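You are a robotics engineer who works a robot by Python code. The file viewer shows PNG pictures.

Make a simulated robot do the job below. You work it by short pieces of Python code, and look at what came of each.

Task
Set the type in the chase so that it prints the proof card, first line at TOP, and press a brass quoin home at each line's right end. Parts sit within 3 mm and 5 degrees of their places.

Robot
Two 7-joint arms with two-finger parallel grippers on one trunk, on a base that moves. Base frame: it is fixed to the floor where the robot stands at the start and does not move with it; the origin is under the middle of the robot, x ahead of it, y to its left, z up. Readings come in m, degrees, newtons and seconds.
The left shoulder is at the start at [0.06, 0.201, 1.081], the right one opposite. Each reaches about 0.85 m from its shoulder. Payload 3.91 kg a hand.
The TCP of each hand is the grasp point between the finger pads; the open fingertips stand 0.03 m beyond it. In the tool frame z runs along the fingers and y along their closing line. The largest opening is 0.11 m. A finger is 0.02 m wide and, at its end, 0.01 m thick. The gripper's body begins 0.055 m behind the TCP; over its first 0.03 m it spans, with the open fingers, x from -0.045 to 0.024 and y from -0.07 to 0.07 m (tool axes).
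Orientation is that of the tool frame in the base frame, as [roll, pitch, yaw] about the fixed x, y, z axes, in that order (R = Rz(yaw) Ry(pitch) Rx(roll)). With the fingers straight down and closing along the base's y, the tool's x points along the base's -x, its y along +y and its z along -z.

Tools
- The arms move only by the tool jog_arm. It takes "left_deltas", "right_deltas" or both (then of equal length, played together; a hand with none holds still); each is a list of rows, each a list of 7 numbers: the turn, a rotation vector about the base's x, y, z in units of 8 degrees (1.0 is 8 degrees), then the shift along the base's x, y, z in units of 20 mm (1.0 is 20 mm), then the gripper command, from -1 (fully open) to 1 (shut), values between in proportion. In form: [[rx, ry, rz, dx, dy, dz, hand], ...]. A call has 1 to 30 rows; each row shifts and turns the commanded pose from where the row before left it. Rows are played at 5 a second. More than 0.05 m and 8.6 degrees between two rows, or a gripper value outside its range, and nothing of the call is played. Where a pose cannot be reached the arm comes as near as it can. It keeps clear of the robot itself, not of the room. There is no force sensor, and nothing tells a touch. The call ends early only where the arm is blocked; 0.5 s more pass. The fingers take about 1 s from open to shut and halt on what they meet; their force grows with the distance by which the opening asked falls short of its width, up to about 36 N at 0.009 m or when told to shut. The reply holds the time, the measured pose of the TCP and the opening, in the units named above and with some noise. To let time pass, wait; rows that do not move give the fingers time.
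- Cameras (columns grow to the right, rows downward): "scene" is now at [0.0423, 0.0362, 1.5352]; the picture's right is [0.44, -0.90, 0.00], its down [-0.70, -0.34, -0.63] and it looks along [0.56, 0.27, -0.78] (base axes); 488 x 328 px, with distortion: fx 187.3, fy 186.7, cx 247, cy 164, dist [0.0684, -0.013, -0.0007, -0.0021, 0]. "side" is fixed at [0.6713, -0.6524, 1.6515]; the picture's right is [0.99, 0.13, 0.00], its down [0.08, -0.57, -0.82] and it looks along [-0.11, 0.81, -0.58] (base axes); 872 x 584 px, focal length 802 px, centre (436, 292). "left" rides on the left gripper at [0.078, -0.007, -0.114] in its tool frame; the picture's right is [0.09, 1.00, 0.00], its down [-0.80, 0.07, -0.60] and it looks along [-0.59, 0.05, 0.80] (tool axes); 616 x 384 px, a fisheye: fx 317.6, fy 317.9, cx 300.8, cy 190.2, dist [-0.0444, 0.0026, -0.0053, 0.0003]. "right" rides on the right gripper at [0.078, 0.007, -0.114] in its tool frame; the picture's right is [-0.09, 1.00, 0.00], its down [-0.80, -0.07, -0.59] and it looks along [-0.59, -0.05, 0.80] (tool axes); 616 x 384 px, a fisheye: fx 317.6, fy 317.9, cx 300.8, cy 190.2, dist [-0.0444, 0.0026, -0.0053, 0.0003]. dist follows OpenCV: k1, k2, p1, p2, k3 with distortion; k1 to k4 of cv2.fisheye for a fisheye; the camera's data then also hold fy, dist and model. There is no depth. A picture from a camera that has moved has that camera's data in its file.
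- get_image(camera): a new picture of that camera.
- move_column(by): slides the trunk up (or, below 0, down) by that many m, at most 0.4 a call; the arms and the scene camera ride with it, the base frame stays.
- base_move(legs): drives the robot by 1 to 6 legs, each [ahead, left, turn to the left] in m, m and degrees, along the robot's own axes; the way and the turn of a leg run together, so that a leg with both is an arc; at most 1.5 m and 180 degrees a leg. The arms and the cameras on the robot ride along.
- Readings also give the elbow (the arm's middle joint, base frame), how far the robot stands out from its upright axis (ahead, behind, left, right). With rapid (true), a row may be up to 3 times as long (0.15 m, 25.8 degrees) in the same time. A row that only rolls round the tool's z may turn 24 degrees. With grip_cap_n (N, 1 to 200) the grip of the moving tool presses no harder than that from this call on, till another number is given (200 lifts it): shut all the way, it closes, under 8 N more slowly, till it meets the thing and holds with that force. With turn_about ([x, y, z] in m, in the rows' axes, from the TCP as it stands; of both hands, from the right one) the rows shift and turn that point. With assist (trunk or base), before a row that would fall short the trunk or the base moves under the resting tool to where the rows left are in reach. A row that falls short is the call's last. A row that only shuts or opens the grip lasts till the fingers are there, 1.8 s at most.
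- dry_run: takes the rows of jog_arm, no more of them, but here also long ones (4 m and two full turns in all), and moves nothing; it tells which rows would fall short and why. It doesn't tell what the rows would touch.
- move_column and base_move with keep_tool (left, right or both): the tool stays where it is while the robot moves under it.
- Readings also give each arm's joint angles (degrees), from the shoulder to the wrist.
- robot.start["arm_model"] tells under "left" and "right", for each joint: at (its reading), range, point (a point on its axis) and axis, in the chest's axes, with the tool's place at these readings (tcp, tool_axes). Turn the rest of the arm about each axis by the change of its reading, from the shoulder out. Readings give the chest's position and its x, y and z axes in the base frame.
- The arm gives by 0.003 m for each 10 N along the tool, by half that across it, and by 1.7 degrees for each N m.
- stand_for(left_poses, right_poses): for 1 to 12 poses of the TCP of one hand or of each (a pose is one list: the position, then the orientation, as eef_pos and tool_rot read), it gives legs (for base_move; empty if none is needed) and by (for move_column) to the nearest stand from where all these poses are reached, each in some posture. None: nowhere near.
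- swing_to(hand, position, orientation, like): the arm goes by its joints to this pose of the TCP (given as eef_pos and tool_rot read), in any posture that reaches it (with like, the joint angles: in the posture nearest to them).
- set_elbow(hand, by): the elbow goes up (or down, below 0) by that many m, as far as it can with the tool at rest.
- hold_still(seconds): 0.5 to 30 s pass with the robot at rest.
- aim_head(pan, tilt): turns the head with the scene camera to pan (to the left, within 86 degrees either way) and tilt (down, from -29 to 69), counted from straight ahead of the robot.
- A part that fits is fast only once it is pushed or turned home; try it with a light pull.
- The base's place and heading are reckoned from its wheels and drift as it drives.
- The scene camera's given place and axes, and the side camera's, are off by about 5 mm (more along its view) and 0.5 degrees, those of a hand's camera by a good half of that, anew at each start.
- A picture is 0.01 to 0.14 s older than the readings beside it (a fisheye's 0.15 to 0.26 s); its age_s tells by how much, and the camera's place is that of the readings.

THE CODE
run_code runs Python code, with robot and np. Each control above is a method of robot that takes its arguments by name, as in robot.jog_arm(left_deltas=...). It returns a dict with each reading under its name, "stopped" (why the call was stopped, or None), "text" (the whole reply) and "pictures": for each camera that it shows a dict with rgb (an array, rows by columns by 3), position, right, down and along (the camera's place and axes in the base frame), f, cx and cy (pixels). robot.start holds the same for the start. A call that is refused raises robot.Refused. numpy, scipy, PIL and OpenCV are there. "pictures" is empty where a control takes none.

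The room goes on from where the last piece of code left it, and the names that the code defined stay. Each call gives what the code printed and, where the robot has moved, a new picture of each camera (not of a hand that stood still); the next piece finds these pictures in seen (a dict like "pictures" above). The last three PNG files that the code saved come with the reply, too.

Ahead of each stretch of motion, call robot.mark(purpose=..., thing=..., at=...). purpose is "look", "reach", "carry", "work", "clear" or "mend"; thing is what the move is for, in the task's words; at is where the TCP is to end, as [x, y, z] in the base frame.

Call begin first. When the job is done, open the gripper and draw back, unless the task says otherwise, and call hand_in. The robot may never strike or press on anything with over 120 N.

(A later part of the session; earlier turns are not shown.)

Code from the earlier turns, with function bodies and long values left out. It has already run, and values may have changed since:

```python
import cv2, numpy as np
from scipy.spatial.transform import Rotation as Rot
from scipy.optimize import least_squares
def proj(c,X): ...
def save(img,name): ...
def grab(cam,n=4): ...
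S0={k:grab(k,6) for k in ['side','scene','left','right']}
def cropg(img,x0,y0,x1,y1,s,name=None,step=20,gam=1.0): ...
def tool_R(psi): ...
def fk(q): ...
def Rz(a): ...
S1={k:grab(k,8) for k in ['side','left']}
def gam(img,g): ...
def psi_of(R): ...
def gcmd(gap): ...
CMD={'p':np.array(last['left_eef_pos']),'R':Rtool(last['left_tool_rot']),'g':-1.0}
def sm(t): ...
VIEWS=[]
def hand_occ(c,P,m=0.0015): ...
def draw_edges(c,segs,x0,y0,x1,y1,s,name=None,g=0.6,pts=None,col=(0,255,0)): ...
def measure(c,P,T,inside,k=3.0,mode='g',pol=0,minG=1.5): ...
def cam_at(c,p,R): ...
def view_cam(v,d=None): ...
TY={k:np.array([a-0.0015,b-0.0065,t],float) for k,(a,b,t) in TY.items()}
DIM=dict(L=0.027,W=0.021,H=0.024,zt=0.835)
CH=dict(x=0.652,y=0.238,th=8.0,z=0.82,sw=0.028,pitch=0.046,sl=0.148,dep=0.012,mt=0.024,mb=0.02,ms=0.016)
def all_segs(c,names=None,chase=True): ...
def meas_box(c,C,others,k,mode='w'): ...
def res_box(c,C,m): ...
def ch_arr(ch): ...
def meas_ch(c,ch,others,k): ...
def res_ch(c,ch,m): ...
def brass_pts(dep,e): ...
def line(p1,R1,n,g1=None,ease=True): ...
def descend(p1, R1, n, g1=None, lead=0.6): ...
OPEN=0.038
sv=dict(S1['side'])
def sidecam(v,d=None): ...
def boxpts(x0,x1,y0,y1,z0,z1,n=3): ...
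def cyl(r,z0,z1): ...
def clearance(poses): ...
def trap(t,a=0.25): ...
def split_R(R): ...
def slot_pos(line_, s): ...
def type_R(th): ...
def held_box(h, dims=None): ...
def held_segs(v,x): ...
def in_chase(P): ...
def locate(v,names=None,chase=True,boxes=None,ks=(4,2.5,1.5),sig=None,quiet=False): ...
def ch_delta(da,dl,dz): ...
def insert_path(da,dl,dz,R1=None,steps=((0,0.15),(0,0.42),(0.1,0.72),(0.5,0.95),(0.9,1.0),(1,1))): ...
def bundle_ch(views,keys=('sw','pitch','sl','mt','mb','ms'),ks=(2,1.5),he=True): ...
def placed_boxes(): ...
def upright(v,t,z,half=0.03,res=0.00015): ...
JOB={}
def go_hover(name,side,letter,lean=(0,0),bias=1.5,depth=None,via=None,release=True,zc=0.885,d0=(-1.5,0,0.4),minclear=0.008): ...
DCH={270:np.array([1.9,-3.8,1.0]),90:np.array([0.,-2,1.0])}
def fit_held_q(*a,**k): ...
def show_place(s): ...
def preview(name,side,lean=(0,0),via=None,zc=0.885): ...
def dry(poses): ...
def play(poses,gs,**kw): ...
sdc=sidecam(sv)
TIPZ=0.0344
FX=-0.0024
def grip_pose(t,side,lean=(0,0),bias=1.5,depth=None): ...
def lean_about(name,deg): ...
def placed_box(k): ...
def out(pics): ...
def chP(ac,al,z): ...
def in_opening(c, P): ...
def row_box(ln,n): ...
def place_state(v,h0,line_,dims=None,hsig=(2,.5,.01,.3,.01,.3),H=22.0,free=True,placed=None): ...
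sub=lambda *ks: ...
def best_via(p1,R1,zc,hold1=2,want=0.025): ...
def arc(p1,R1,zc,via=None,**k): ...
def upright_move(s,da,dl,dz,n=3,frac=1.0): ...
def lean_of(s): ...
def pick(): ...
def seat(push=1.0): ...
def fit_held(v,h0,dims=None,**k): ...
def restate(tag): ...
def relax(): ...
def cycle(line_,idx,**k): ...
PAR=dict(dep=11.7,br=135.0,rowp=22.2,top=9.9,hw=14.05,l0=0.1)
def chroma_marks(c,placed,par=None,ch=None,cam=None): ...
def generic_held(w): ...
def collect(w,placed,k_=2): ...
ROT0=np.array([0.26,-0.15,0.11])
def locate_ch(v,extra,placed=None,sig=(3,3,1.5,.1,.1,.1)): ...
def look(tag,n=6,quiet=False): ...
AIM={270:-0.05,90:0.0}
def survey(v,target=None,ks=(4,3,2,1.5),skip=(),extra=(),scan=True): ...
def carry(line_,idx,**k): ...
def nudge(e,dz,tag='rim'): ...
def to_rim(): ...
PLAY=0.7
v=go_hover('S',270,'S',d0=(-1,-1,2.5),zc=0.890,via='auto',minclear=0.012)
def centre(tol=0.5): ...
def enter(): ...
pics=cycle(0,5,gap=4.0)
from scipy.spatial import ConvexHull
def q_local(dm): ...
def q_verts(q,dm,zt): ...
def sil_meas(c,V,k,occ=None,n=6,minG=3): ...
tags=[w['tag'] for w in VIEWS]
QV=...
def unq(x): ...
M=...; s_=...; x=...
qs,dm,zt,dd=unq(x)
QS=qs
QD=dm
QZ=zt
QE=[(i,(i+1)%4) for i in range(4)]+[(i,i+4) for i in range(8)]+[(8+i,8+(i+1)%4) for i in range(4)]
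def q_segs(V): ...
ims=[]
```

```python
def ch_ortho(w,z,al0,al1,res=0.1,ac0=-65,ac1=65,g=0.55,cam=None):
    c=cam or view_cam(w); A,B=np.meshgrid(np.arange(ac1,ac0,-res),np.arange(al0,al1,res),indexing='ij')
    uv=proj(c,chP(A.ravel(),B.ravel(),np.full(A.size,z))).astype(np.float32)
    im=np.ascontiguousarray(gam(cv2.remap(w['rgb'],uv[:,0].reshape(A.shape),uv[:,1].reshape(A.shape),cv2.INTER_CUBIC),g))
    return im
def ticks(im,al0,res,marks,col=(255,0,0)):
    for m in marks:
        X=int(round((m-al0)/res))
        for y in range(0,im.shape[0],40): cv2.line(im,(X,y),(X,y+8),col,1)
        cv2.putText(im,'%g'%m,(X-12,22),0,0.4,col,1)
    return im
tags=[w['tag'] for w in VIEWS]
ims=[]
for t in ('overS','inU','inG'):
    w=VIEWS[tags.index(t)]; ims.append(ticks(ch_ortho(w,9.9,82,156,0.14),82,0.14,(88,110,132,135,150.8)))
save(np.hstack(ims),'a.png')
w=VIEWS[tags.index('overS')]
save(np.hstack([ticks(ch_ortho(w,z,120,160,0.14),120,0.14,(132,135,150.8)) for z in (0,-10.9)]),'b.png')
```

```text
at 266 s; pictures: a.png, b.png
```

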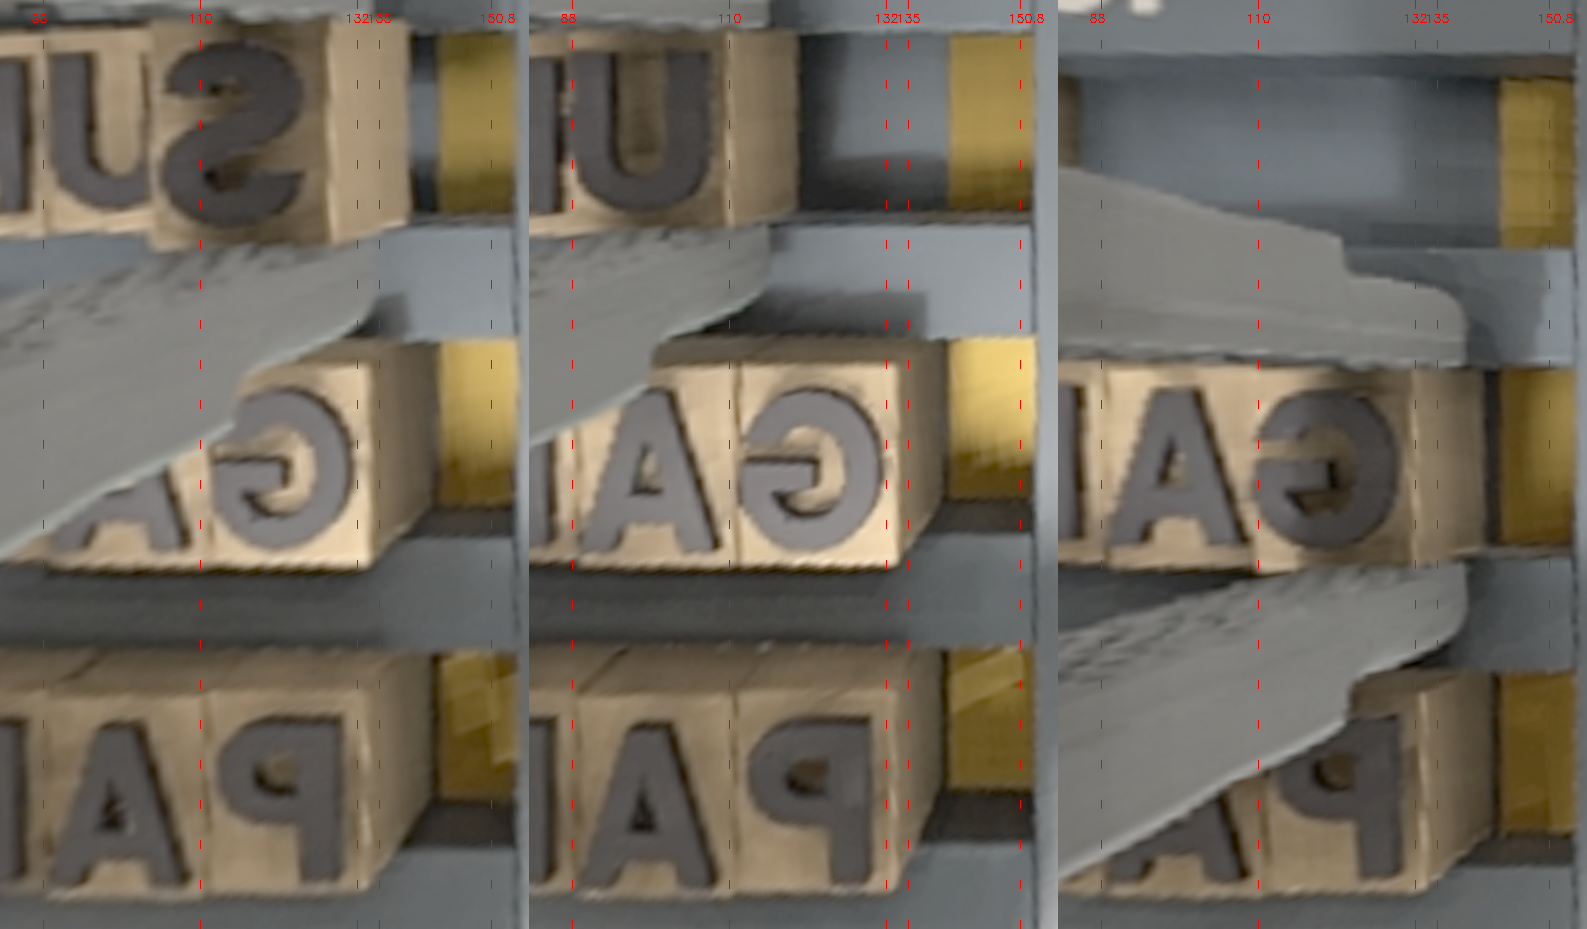

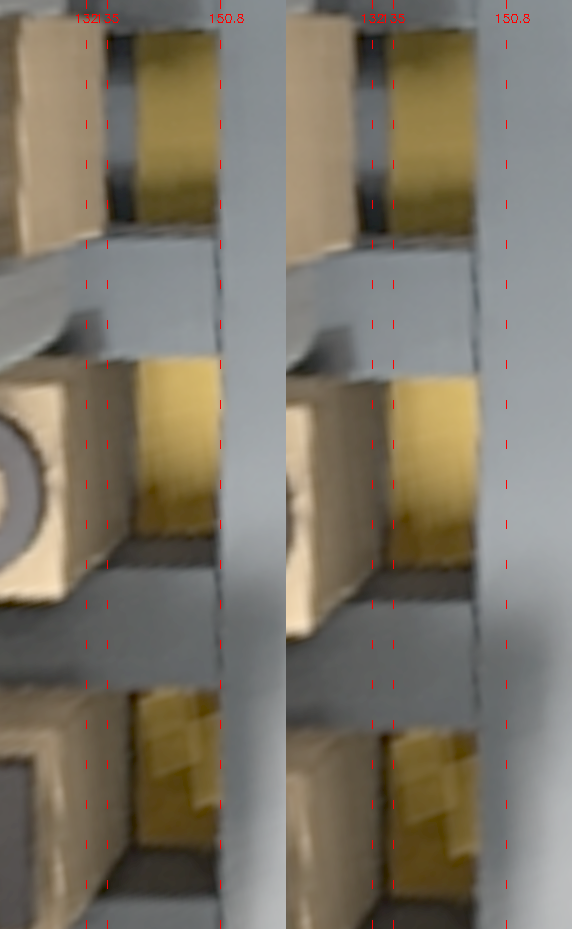

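```python
from scipy.interpolate import CubicSpline
def spath(p1,R1,zc,vias,up=4,down=4,hold0=2,hold1=2,vmax=0.04,yaw_win=(0,1)):
    p0,R0_,g0=CMD['p'],CMD['R'],CMD['g']; p1=np.array(p1,float)
    a0,t0=split_R(R0_); a1,t1=split_R(R1)
    K=np.vstack([p0[:2]]+[np.array(v,float) for v in vias]+[p1[:2]]); t=np.r_[0,np.cumsum(np.linalg.norm(np.diff(K,axis=0),axis=1))]
    B=CubicSpline(t,K,bc_type='natural')(np.linspace(0,t[-1],300)); cum=np.r_[0,np.cumsum(np.linalg.norm(np.diff(B,axis=0),axis=1))]; Ln=cum[-1]
    acc=0.2; m=int(np.ceil(max(Ln/vmax,abs(a1-a0)/8.3/(yaw_win[1]-yaw_win[0]),4)/(1-acc))); n=m+hold0+hold1; P=[]
    for i in range(1,n+1):
        s=float(trap((i-hold0)/m,acc)); xy=[np.interp(s*Ln,cum,B[:,0]),np.interp(s*Ln,cum,B[:,1])]
        z=p0[2]+(zc-p0[2])*sm(min(1,i/up))+(p1[2]-zc)*sm(np.clip((i-(n-down))/down,0,1))
        w=np.clip((s-yaw_win[0])/(yaw_win[1]-yaw_win[0]),0,1)
        P.append((np.r_[xy,z],Rot.from_rotvec(t0+(t1-t0)*w).as_matrix()@tool_R(a0+(a1-a0)*w)))
    return P,[g0]*n
QGD=0.010; QBIAS=4.3
def q_grip(q,psi,side):
    R=tool_R(psi); hp=np.array([FX+(-QBIAS if side==270 else QBIAS)/1000,0,TIPZ-QGD])
    return np.array([q[0],q[1],QZ])-R@hp,R
for k,psi,vias in (('Qa',QS['Qa'][2]+270,[(0.635,0.37),(0.51,0.445)]),('Qc',QS['Qc'][2]+270,[(0.635,0.37),(0.52,0.445),(0.42,0.40)]),('Qb',QS['Qb'][2]+90,[(0.635,0.38),(0.52,0.46)])):
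    p,R=q_grip(QS[k],psi,270); path=spath(p+[0,0,0.025],R,0.90,vias,hold1=1)
    print(k,len(path[0]),clearance(path[0]+[(p,R)]),dry(path[0]+[(p,R)])['text'])
```

```text
Qa 19 {'wallL': (0.149, 'wrist'), 'wallF': (0.076, 'housing'), 'card': (0.032, 'cam')} every row is in reach
Qc 21 {'wallL': (0.149, 'wrist'), 'wallF': (0.076, 'housing'), 'card': (0.032, 'cam')} every row is in reach
Qb 22 {'wallL': (0.129, 'housing'), 'wallF': (0.076, 'housing'), 'card': (0.032, 'cam')} every row is in reach
at 266 s; pictures: scene, side
```

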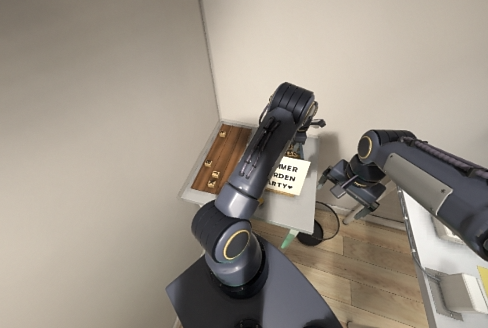

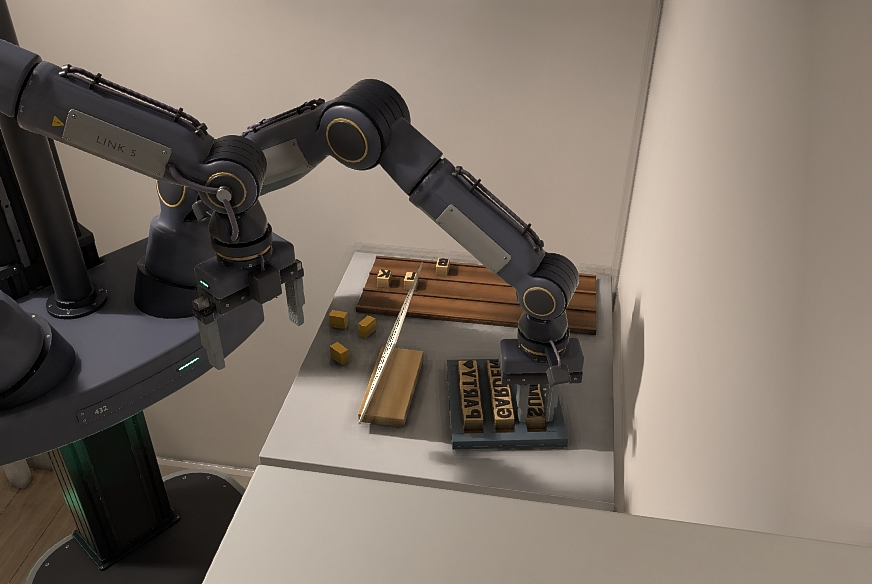

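```python
def q_survey(v,target,ks=(10,6,3,2,1.5),others=True):
    names=[k for k in QS if k==target or others]
    mu=np.r_[v['d'][:3],v['Rg']@ROT0*0.7,np.zeros(3*len(names))]; sg=np.r_[[3,3,1.5,.15,.15,.15],np.tile([1,1,2],len(names))]; x=mu.copy()
    cur=lambda x:{k:QS[k]+x[6+3*i:9+3*i]/[1000,1000,1] for i,k in enumerate(names)}
    for k_ in ks:
        c=view_cam(v,x[:6]); M={k:sil_meas(c,q_verts(q,QD,QZ),k_,occ=lambda P:hand_occ(c,P,0.002)) for k,q in cur(x).items()}
        def f(x):
            c=view_cam(v,x[:6]); r=np.concatenate([res_box(c,q_verts(q,QD,QZ),M[k]) for k,q in cur(x).items()])/(0.4 if k_<4 else 2)
            return np.r_[np.sign(r)*np.sqrt(2*np.log1p(r*r/2)),(x-mu)/sg]
        s=least_squares(f,x); x=s.x
    v['d']=x[:6]; v['p']=v['cmd_p']+v['d'][:3]/1000; v['R']=Rot.from_rotvec(np.radians(v['d'][3:])).as_matrix()@v['Rg']
    qs=cur(x); n=len(s.fun)-len(x); v['med']=np.median(np.abs(s.fun[:n]))*0.4
    print(' quoin survey d',v['d'].round(2),'n',{k:len(m['w']) for k,m in M.items()},'med %.2f'%v['med'],qs[target].round(4))
    QS.update(qs); v['pts']=np.vstack([m['uv'] for m in M.values()])
    return draw_edges(view_cam(v),sum([q_segs(q_verts(q,QD,QZ)) for q in QS.values()],[]),170,10,450,210,3,pts=v['pts'])
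def q_hover(name,psi,side,vias,release=True,d0=(-1,-2,1.5),yaw_win=(0,1)):
    JOB.clear(); JOB.update(name=name,side=side,letter='quoin',psi=psi)
    p,R=q_grip(QS[name],psi,side); g0=CMD['g']; CMD['g']=gcmd(OPEN)
    path=spath(p+[0,0,0.025]-np.array(d0)/1000,R,0.90,vias,hold1=1,yaw_win=yaw_win); CMD['g']=g0
    cl=clearance(path[0]+[(p,R)]); print(name,len(path[0]),cl); assert min(x[0] for x in cl.values())>0.015
    if release:
        robot.mark(purpose="clear",thing="part set in the chase",at=list(map(float,CMD['p'])))
        play([(CMD['p'],CMD['R'])],[gcmd(OPEN)])
    robot.mark(purpose="reach",thing="brass quoin",at=list(map(float,p)))
    r=play(*path); assert not r['stopped']
    v=look('hover'+name); v['d'][:3]=d0; JOB['th0']=QS[name][2]; JOB['pic']=q_survey(v,name); JOB['hv']=v
q_hover('Qa',QS['Qa'][2]+270,270,[(0.635,0.37),(0.51,0.445)]); out([JOB['pic']])
sd=grab('side',4); cropg(sd['rgb'],440,345,580,455,8,'b.png',gam=0.6);
```

```text
Qa 19 {'wallL': (0.149, 'wrist'), 'wallF': (0.076, 'housing'), 'card': (0.032, 'cam')}
hoverQa 154 cmd [0.3666 0.3948 0.8736] read-cmd [1.9 3.5 2.7] rot err [0.07 0.19 0.2 ] gap 0.0379 q [  0  14 -43 147 -30  11 107] elb [0.31 0.42 1.39]
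 quoin survey d [ 1.85 -2.29  4.16  0.28 -0.21 -0.08] n {'Qa': 48, 'Qb': 48, 'Qc': 11} med 0.22 [ 0.3666  0.399  -7.6745]
at 271 s; pictures: scene, left, side, a.png, b.png
```

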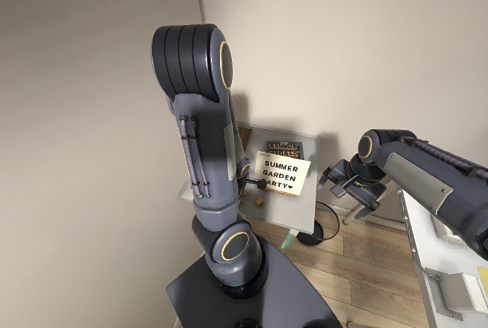

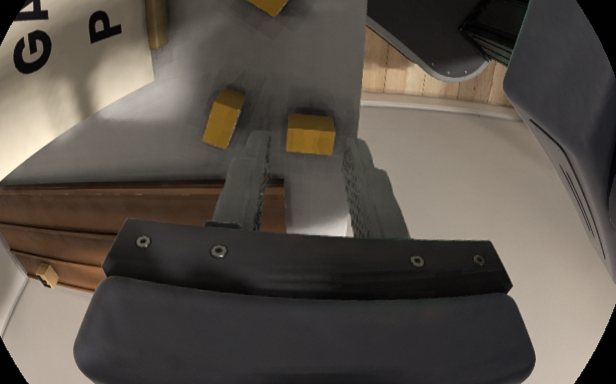

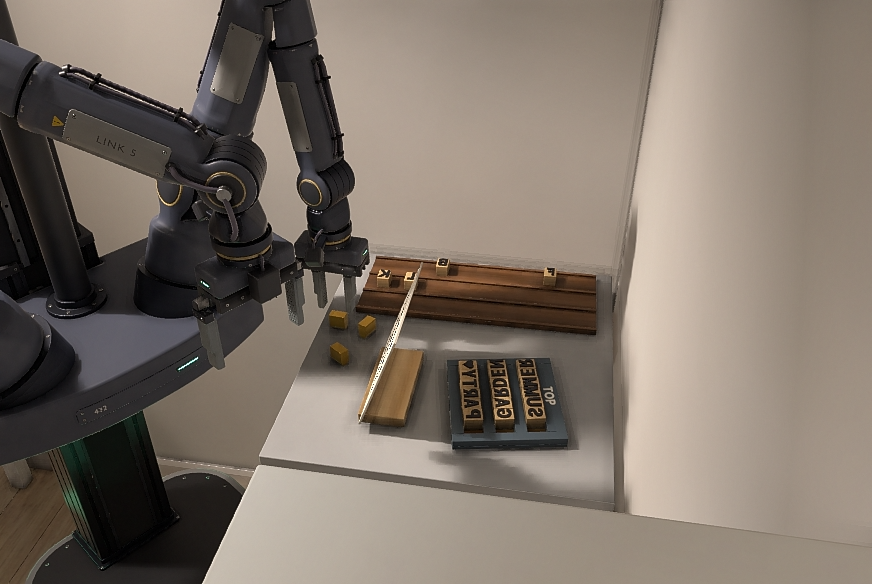

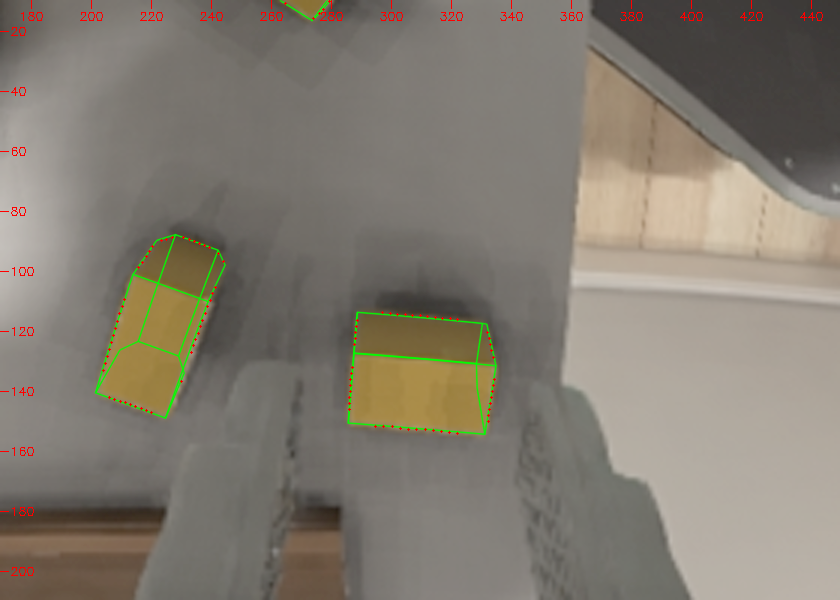

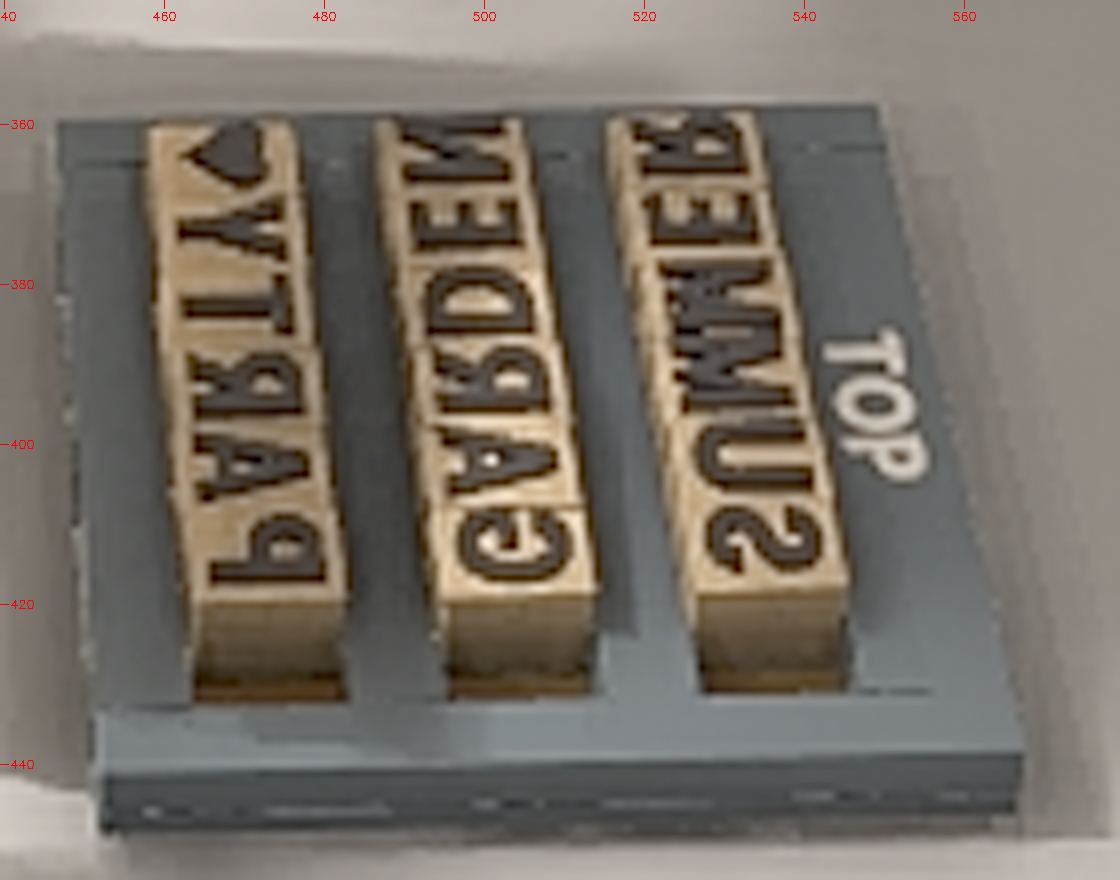

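```python
def q_held(h,dm=None): return q_local(QD if dm is None else dm)@(Rot.from_rotvec(np.radians(h[3:6])).as_matrix()@tool_R(270).T).T+h[:3]/1000
def q_fit_held(v,h0,sig=(1.5,1,1.5,1,.3,.7),ks=(5,3,2,1.5),dsig=(.1,.3,.3,.5,.3)):
    tc=cam_at(v,np.zeros(3),np.eye(3)); x0=np.r_[h0,QD]; x=x0.copy()
    for k in ks:
        m=sil_meas(tc,q_held(x[:6],x[6:]),k)
        def f(x):
            r=res_box(tc,q_held(x[:6],x[6:]),m)/0.4; return np.r_[np.sign(r)*np.sqrt(2*np.log1p(r*r/2)),(x-x0)/np.r_[sig,dsig]]
        s=least_squares(f,x); x=s.x
    print(' held quoin',x.round(2),'n',len(m['w']),'med %.2f'%(np.median(np.abs(s.fun[:-11]))*0.4))
    return x,draw_edges(tc,q_segs(q_held(x[:6],x[6:])),255,100,355,200,5,pts=m['uv'])
def q_pick():
    name,side=JOB['name'],JOB['side']; hv=JOB['hv']
    p,R=q_grip(QS[name],JOB['psi']+QS[name][2]-JOB['th0'],side)
    dyaw=psi_of(hv['R'])-psi_of(hv['cmd_R'])
    P,G=descend(p-hv['d'][:3]/1000,Rz(-dyaw)@R,4,lead=0.5); r=play(P+[P[-1]],G+[1.0]); assert not r['stopped']
    v=look('closed'+name,quiet=True); print(' gap',v['gap']); assert 0.023<v['gap']<0.028
    JOB['t']=QS.pop(name)
    h0=np.array([FX*1000+(-QBIAS if side==270 else QBIAS),0.2,(TIPZ-QGD)*1000-0.5,0,0,0])
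    JOB['x'],im=q_fit_held(v,h0); return im
QAL=142.4
def q_state(tag,prev=None):
    v=look(tag+JOB['name'],quiet=True); v['d']=(np.r_[DCH[JOB['side']],0,0,0] if prev is None else prev['v']['d'].copy()); x=JOB['x']
    v['p']=v['cmd_p']+v['d'][:3]/1000; v['R']=v['Rg']
    W=lambda: q_held(x[:6],x[6:])@v['R'].T+v['p']
    def obox(V): return np.vstack([V[:4],V[:4]+(V[8:].mean(0)-V[:4].mean(0))])
    pts=locate_ch(v,[obox(W())]+list(QSET.values()))
    V=W(); Q=in_chase(V)-[(1-JOB['line'])*CH['pitch']*1000,0,0]
    e=V[0]-V[1]; ye=(np.degrees(np.arctan2(e[1],e[0]))-CH['th']+90)%180-90; dn=Q[8:].mean(0)-Q[:4].mean(0)
    s=dict(v=v,across=Q[8:,0].mean(),along=Q[8:,1].mean(),h=Q[8:,2].mean(),top=Q[:4,2].mean(),yaw=ye,V=V,box=obox(V),pts=pts,S=q_segs(V),dn=V[8:].mean(0)-V[:4].mean(0))
    print(' %s: across %.2f along %.2f bottom %.2f top %.2f yaw %.2f lean %s | d %s sd %s n %d gap %.4f read-cmd %s'%(v['tag'],s['across'],s['along'],s['h'],s['top'],ye,np.degrees(dn[:2]/-dn[2]).round(1),v['d'][:3].round(1),v['sd'][:3].round(1),len(pts),v['gap'],((v['read_p']-v['cmd_p'])*1000).round(1)))
    JOB['s']=s; return s
QSET={}
def q_show(s): return draw_edges(view_cam(s['v']),s['S']+all_segs(s['v'],[]),230,70,400,200,4,pts=s['pts'])
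def q_carry(line_,vias,hov=15.0,yaw_win=(0,1)):
    side=JOB['side']; x=JOB['x']; JOB['line']=line_
    hR=Rot.from_rotvec(np.radians(x[3:6])).as_matrix()@tool_R(side).T; Rp=type_R(CH['th'])@hR.T
    pp=slot_pos(line_,(QAL+1.5)/1000)+[0,0,(hov+x[8])/1000]-Rp@x[:3]/1000-DCH[side]/1000
    path=spath(pp,Rp,0.905,vias,yaw_win=yaw_win); cl=clearance(path[0]+[(pp-[0,0,0.027],Rp)]); print(' carry rows',len(path[0]),cl)
    assert min(c[0] for c in cl.values())>0.015
    robot.mark(purpose="carry",thing="brass quoin to the right end of line %d"%(line_+1),at=list(map(float,pp-[0,0,hov/1000])))
    r=play(*path); assert not r['stopped']
    s=q_state('over'); DCH[side]=s['v']['d'][:3].copy(); return s
PAR['rowp']=22.3; ROWP=22.3
im=q_pick(); save(im,'b.png')
s=q_carry(0,[(0.51,0.45),(0.635,0.37)]); save(np.hstack([q_show(s),cropg(s['v']['rgb'],230,70,400,200,4,gam=0.6)]),'a.png')
```

```text
gap 0.0272
 held quoin [-8.87  0.11 22.46  0.51  0.04 -0.02 27.35 15.4  27.04  6.66  2.5 ] n 54 med 0.10
 carry rows 21 {'wallL': (0.143, 'wrist'), 'wallF': (0.069, 'housing'), 'card': (0.037, 'cam')}
 overQa: across -0.93 along 142.60 bottom 15.43 top 42.47 yaw -0.08 lean [ 0.1 -0.4] | d [ 2.3 -4.2  3.4] sd [0.3 0.2 0.5] n 103 gap 0.0272 read-cmd [2.4 3.1 3. ]
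at 278 s; pictures: scene, left, side, b.png, a.png
```

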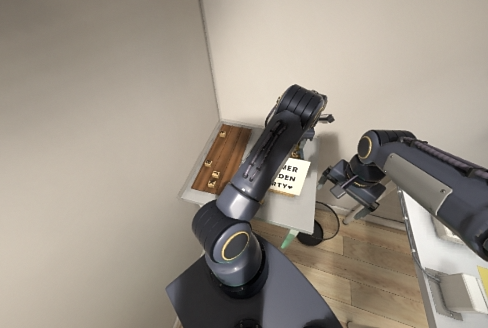

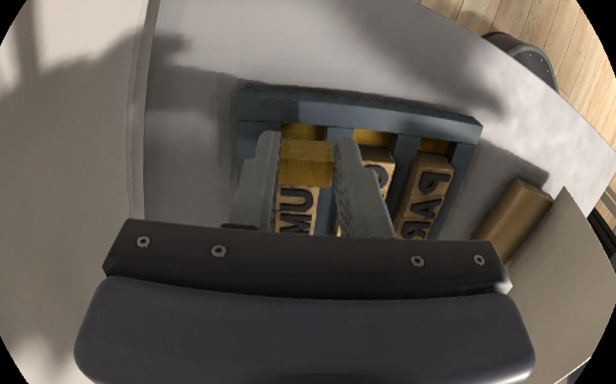

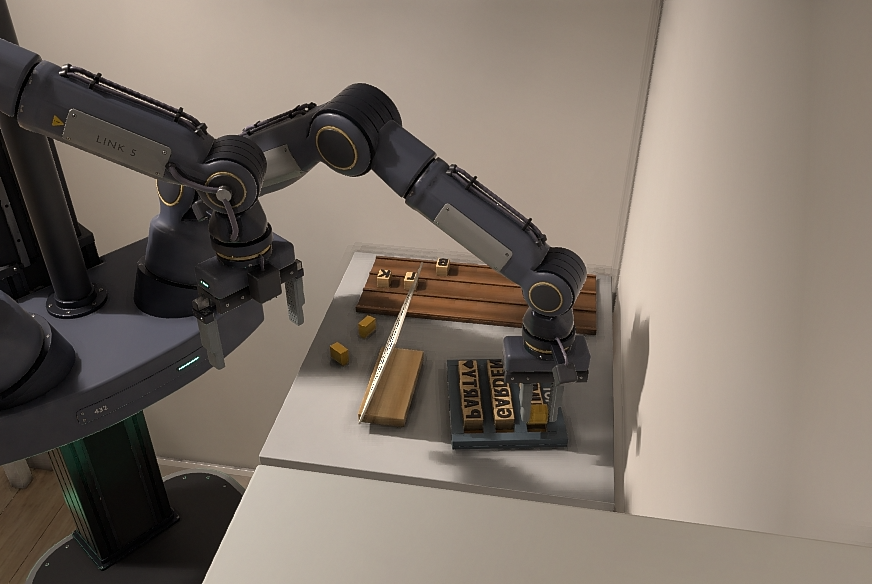

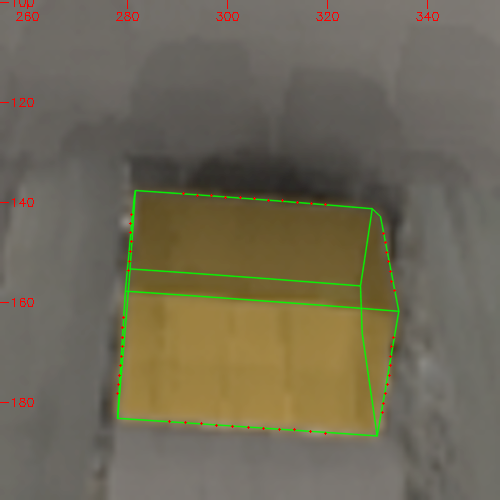

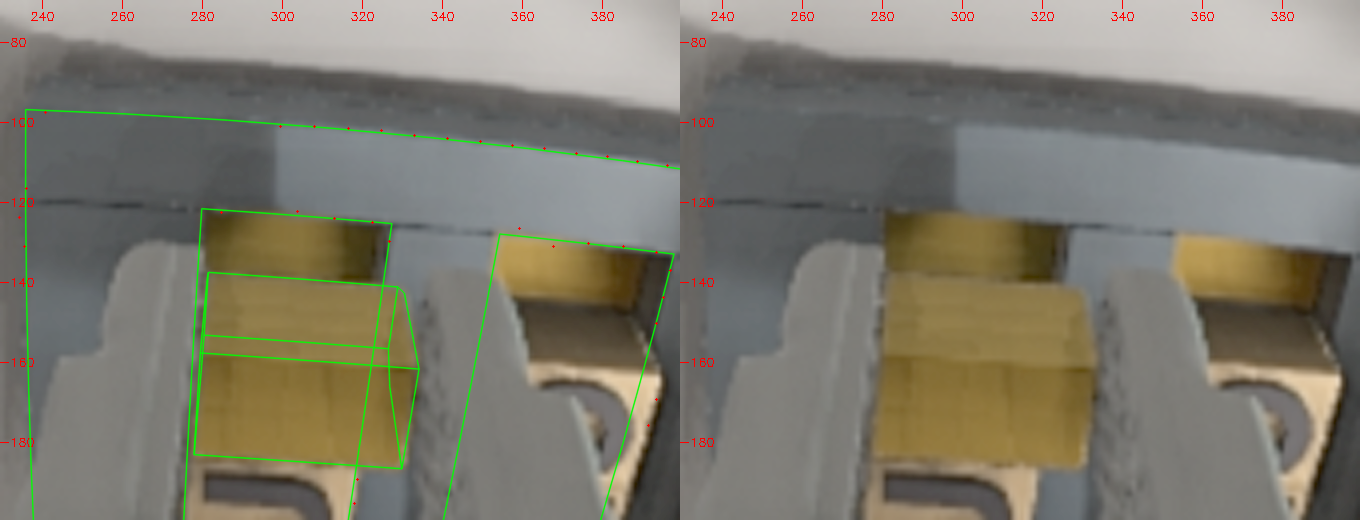

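```python
def q_rim():
    s=JOB['s']
    play(*descend(CMD['p']+ch_delta(-s['across'],QAL-s['along'],1.5-s['h']),Rz(-s['yaw'])@CMD['R'],4,lead=0.5))
    s1=q_state('rim',s); got=s1['across']-s['across']; b=np.sign(got)*PLAY*(0.8 if abs(got)>0.25 else 0); s=s1
    for i in range(3):
        e=-s['across']
        if abs(e)<=0.55: break
        cmd=e*0.9+(np.sign(e)*PLAY-b)
        play(*line(CMD['p']+ch_delta(cmd,0.5*(QAL-s['along']),min(0,0.8-s['h'])),CMD['R'],1)); s1=q_state('rim',s)
        b=np.sign(cmd)*PLAY if (s1['across']-s['across'])*np.sign(cmd)>0.15 else float(np.clip(b+cmd,-PLAY,PLAY)); s=s1
    return s
s=q_rim(); save(np.hstack([q_show(s),cropg(s['v']['rgb'],230,70,400,200,4,gam=0.6)]),'a.png')
```

```text
rimQa: across -0.10 along 143.84 bottom -1.65 top 25.39 yaw -0.03 lean [ 0.1 -0.3] | d [ 2.3 -5.5  0.3] sd [0.3 0.3 0.5] n 87 gap 0.0272 read-cmd [0.6 0.9 0.8]
at 279 s; pictures: scene, left, side, a.png
```

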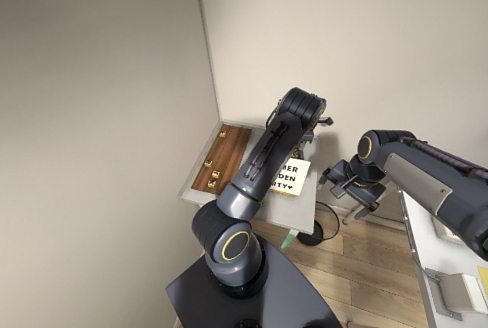

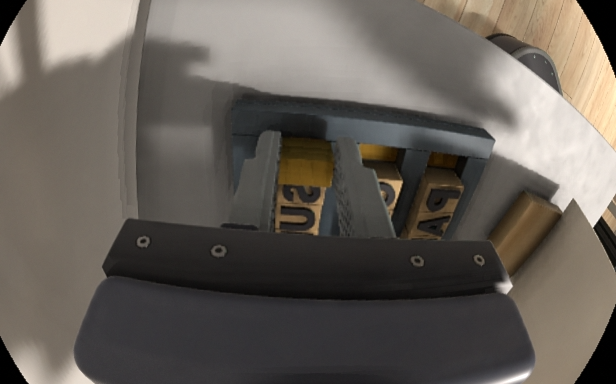

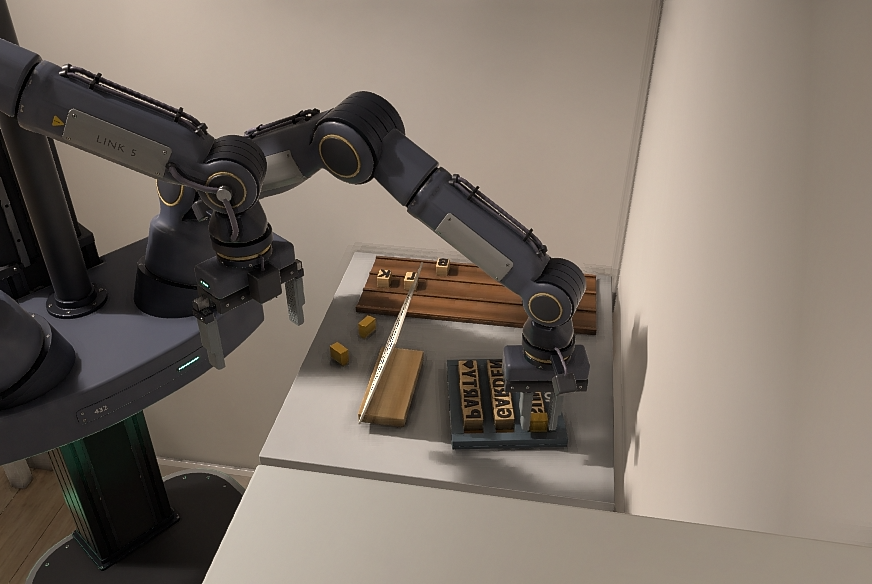

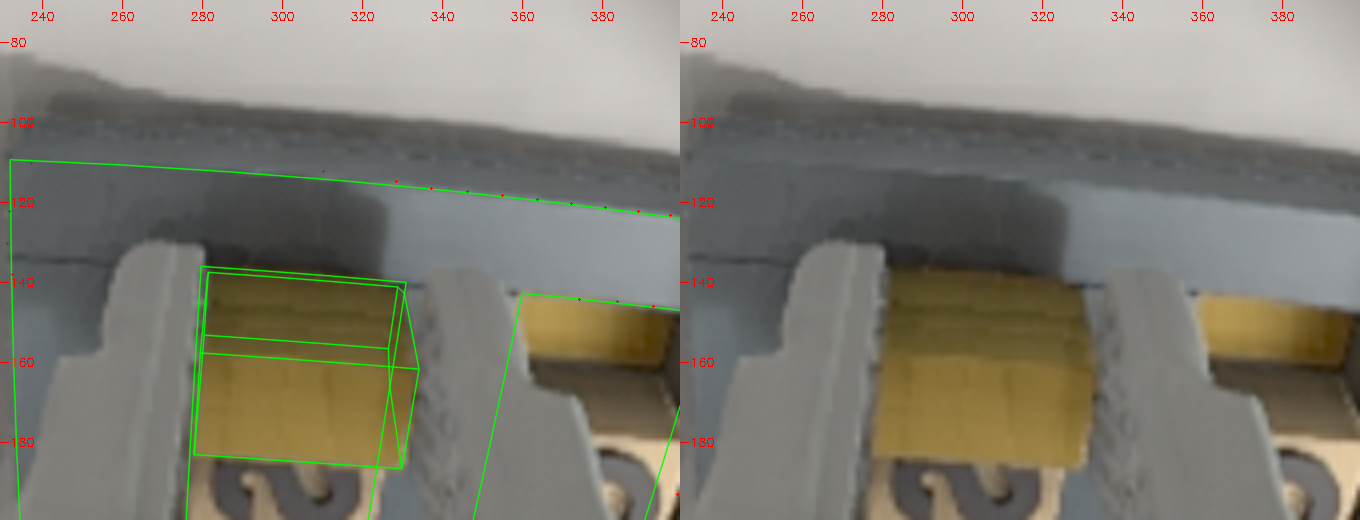

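```python
s=JOB['s']
tgt=CMD['p']+ch_delta(0,-1.8,-10.9-3.0-s['h'])
robot.mark(purpose="work",thing="press the brass quoin home in line 1",at=list(map(float,tgt)))
r=play(*descend(tgt,CMD['R'],5,lead=0.4)); print(r['stopped'])
s=q_state('press',s); save(np.hstack([q_show(s),cropg(s['v']['rgb'],230,70,400,200,4,gam=0.6)]),'a.png')
sd=grab('side',4); sdc['rgb']=sd['rgb']; save(np.hstack([draw_edges(sdc,s['S'][:8],510,395,570,450,10),cropg(sd['rgb'],510,395,570,450,10,gam=.6)]),'b.png')
```

```text
None
 pressQa: across -0.26 along 142.18 bottom -9.12 top 17.92 yaw -0.03 lean [ 0.3 -0.2] | d [ 2.1 -5.7  5.1] sd [0.3 0.2 0.5] n 88 gap 0.0272 read-cmd [1.4 0.9 7.6]
at 280 s; pictures: scene, left, side, a.png, b.png
```

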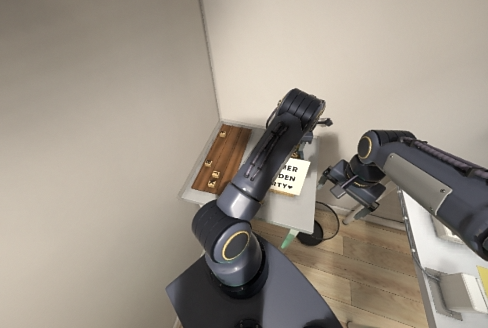

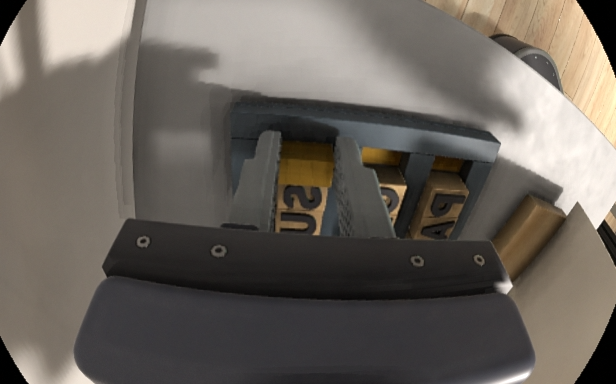

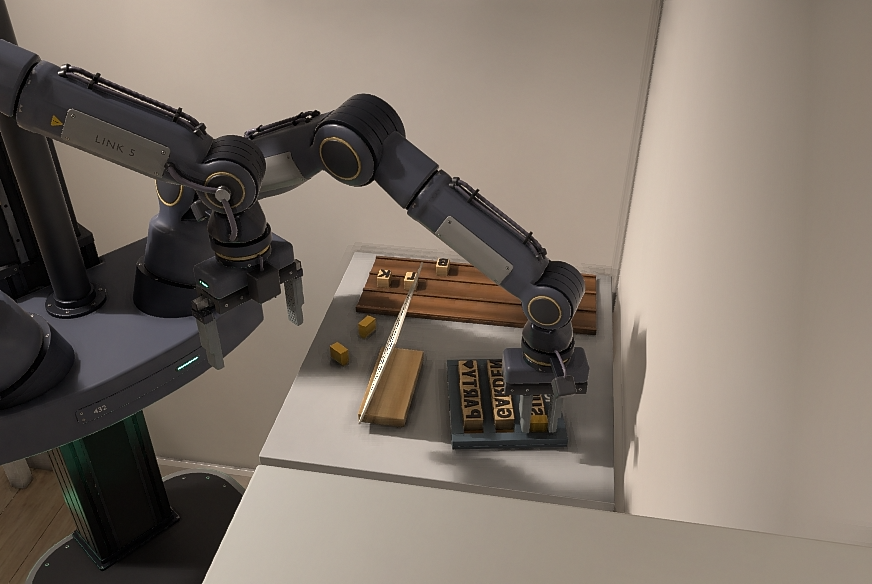

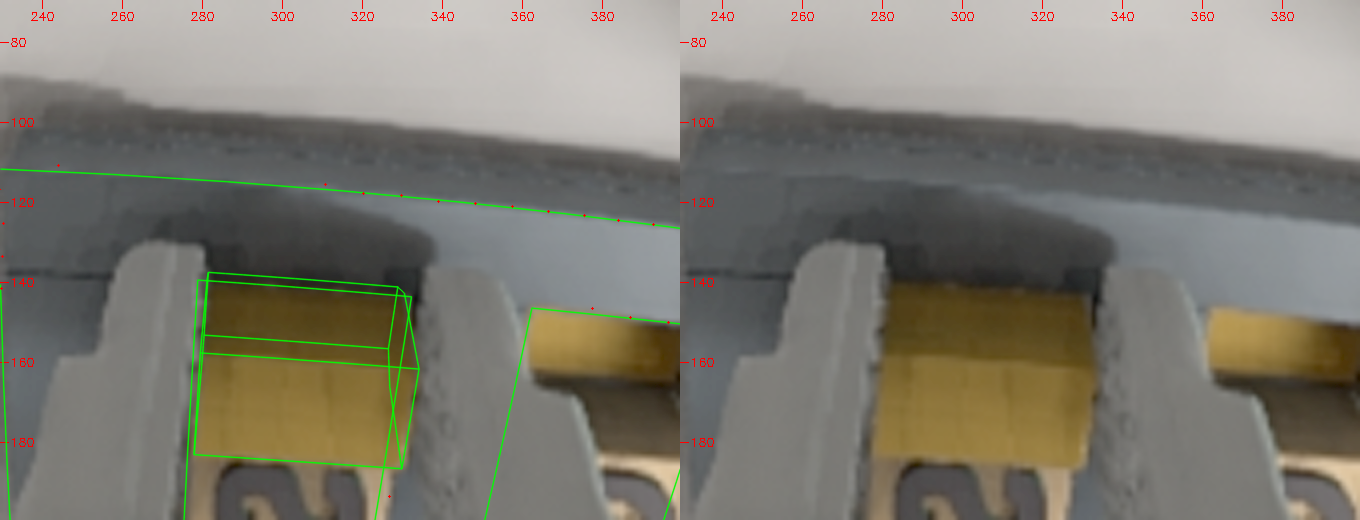

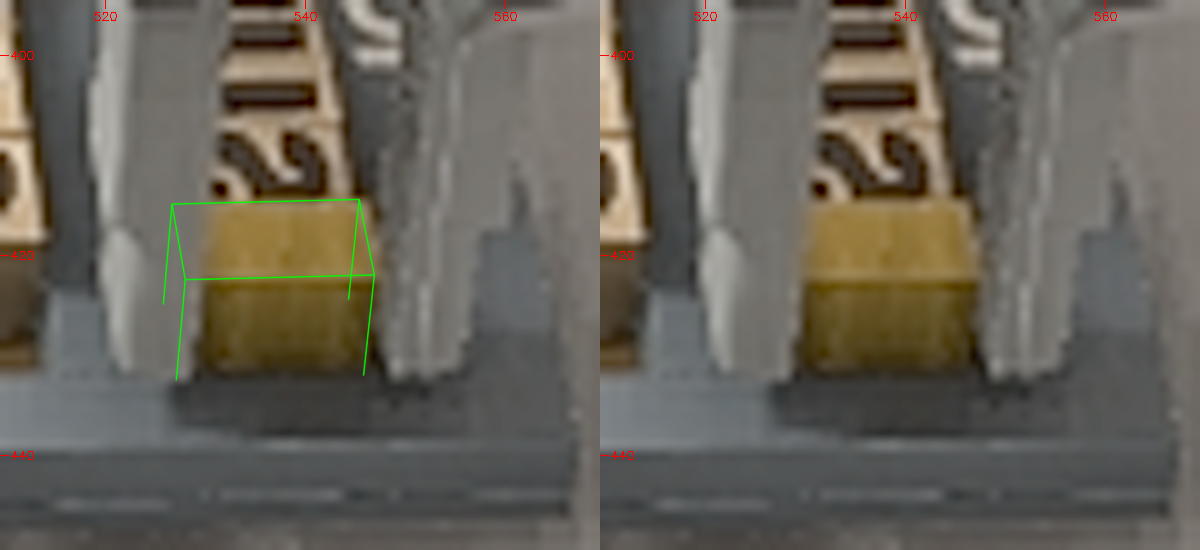

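```python
s=JOB['s']; vprev=s['v']
r=play(*line(CMD['p']+ch_delta(0,0,-4.0),CMD['R'],3)); print(r['stopped'])
s=q_state('press',s)
save(np.hstack([cropg(vprev['rgb'],250,95,400,210,5,gam=0.6),cropg(s['v']['rgb'],250,95,400,210,5,gam=0.6)]),'a.png')
sd2=grab('side',4); save(np.hstack([cropg(sd['rgb'],510,395,570,450,10,gam=.6),cropg(sd2['rgb'],510,395,570,450,10,gam=.6)]),'b.png')
```

```text
None
 pressQa: across -0.12 along 142.83 bottom -9.11 top 17.93 yaw -0.01 lean [ 0.3 -0.3] | d [ 2.4 -6.3  9.1] sd [0.3 0.2 0.5] n 87 gap 0.0272 read-cmd [ 1.4  0.8 11.6]
at 281 s; pictures: scene, side, a.png, b.png
```

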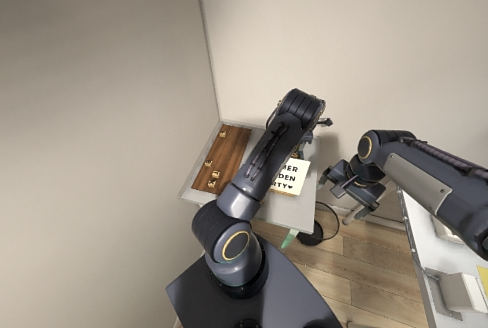

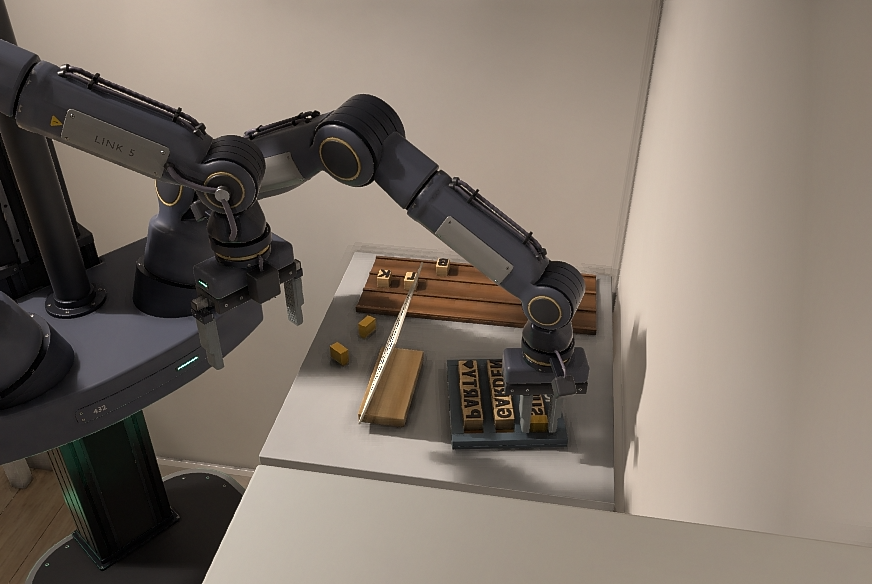

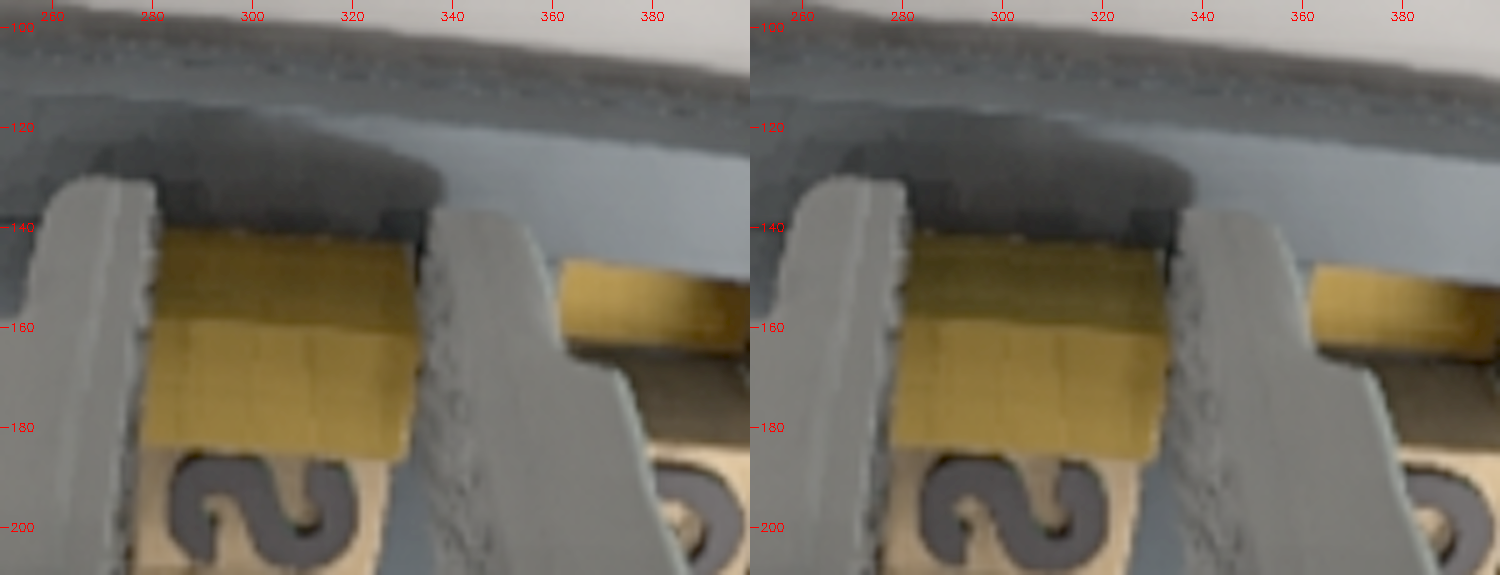

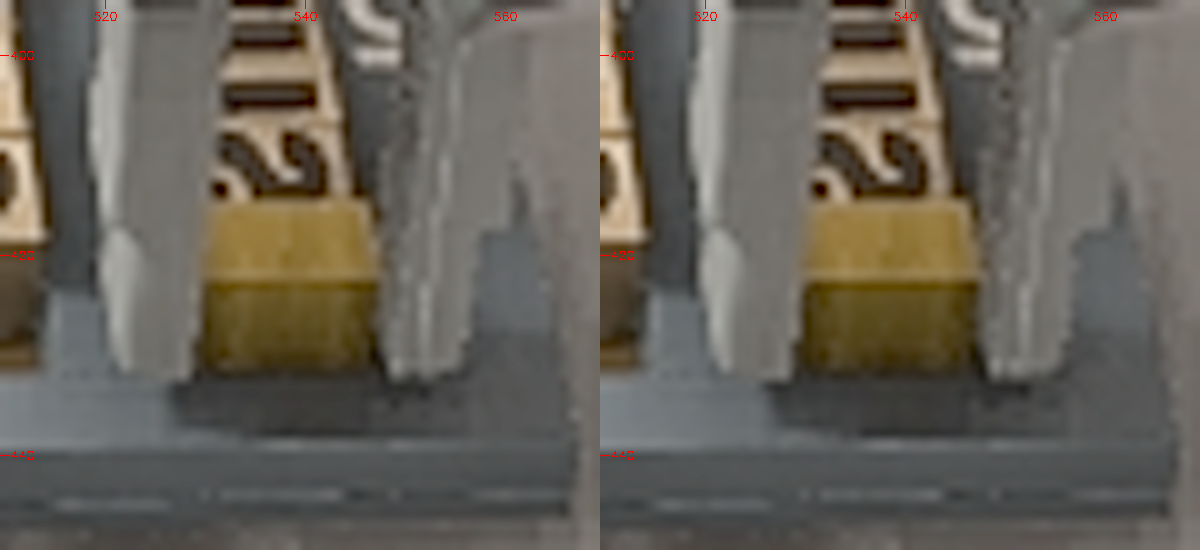

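```python
def pull_test(unload):
    play(*line(CMD['p']+[0,0,unload/1000],CMD['R'],3))
    robot.mark(purpose="work",thing="try the brass quoin with a light pull",at=list(map(float,CMD['p']+[0,0,0.008])))
    P,G=line(CMD['p']+[0,0,0.008],CMD['R'],4)
    r=play([(CMD['p'],CMD['R'])]+P,[1.0]+G,grip_cap_n=3)
    return q_state('pull',JOB['s'])
vprev=s['v']
s=pull_test(8.5)
save(np.hstack([cropg(vprev['rgb'],250,95,400,210,5,gam=0.6),cropg(s['v']['rgb'],250,95,400,210,5,gam=0.6)]),'a.png')
sd3=grab('side',4); save(np.hstack([cropg(sd2['rgb'],510,395,570,450,10,gam=.6),cropg(sd3['rgb'],510,395,570,450,10,gam=.6)]),'b.png')
```

```text
pullQa: across 1.56 along 141.83 bottom -0.37 top 26.67 yaw -0.20 lean [ 0.3 -0.3] | d [ 3.8 -5.1  1.3] sd [0.4 0.3 0.6] n 89 gap 0.0279 read-cmd [2.1 1.3 1.4]
at 283 s; pictures: scene, left, side, a.png, b.png
```

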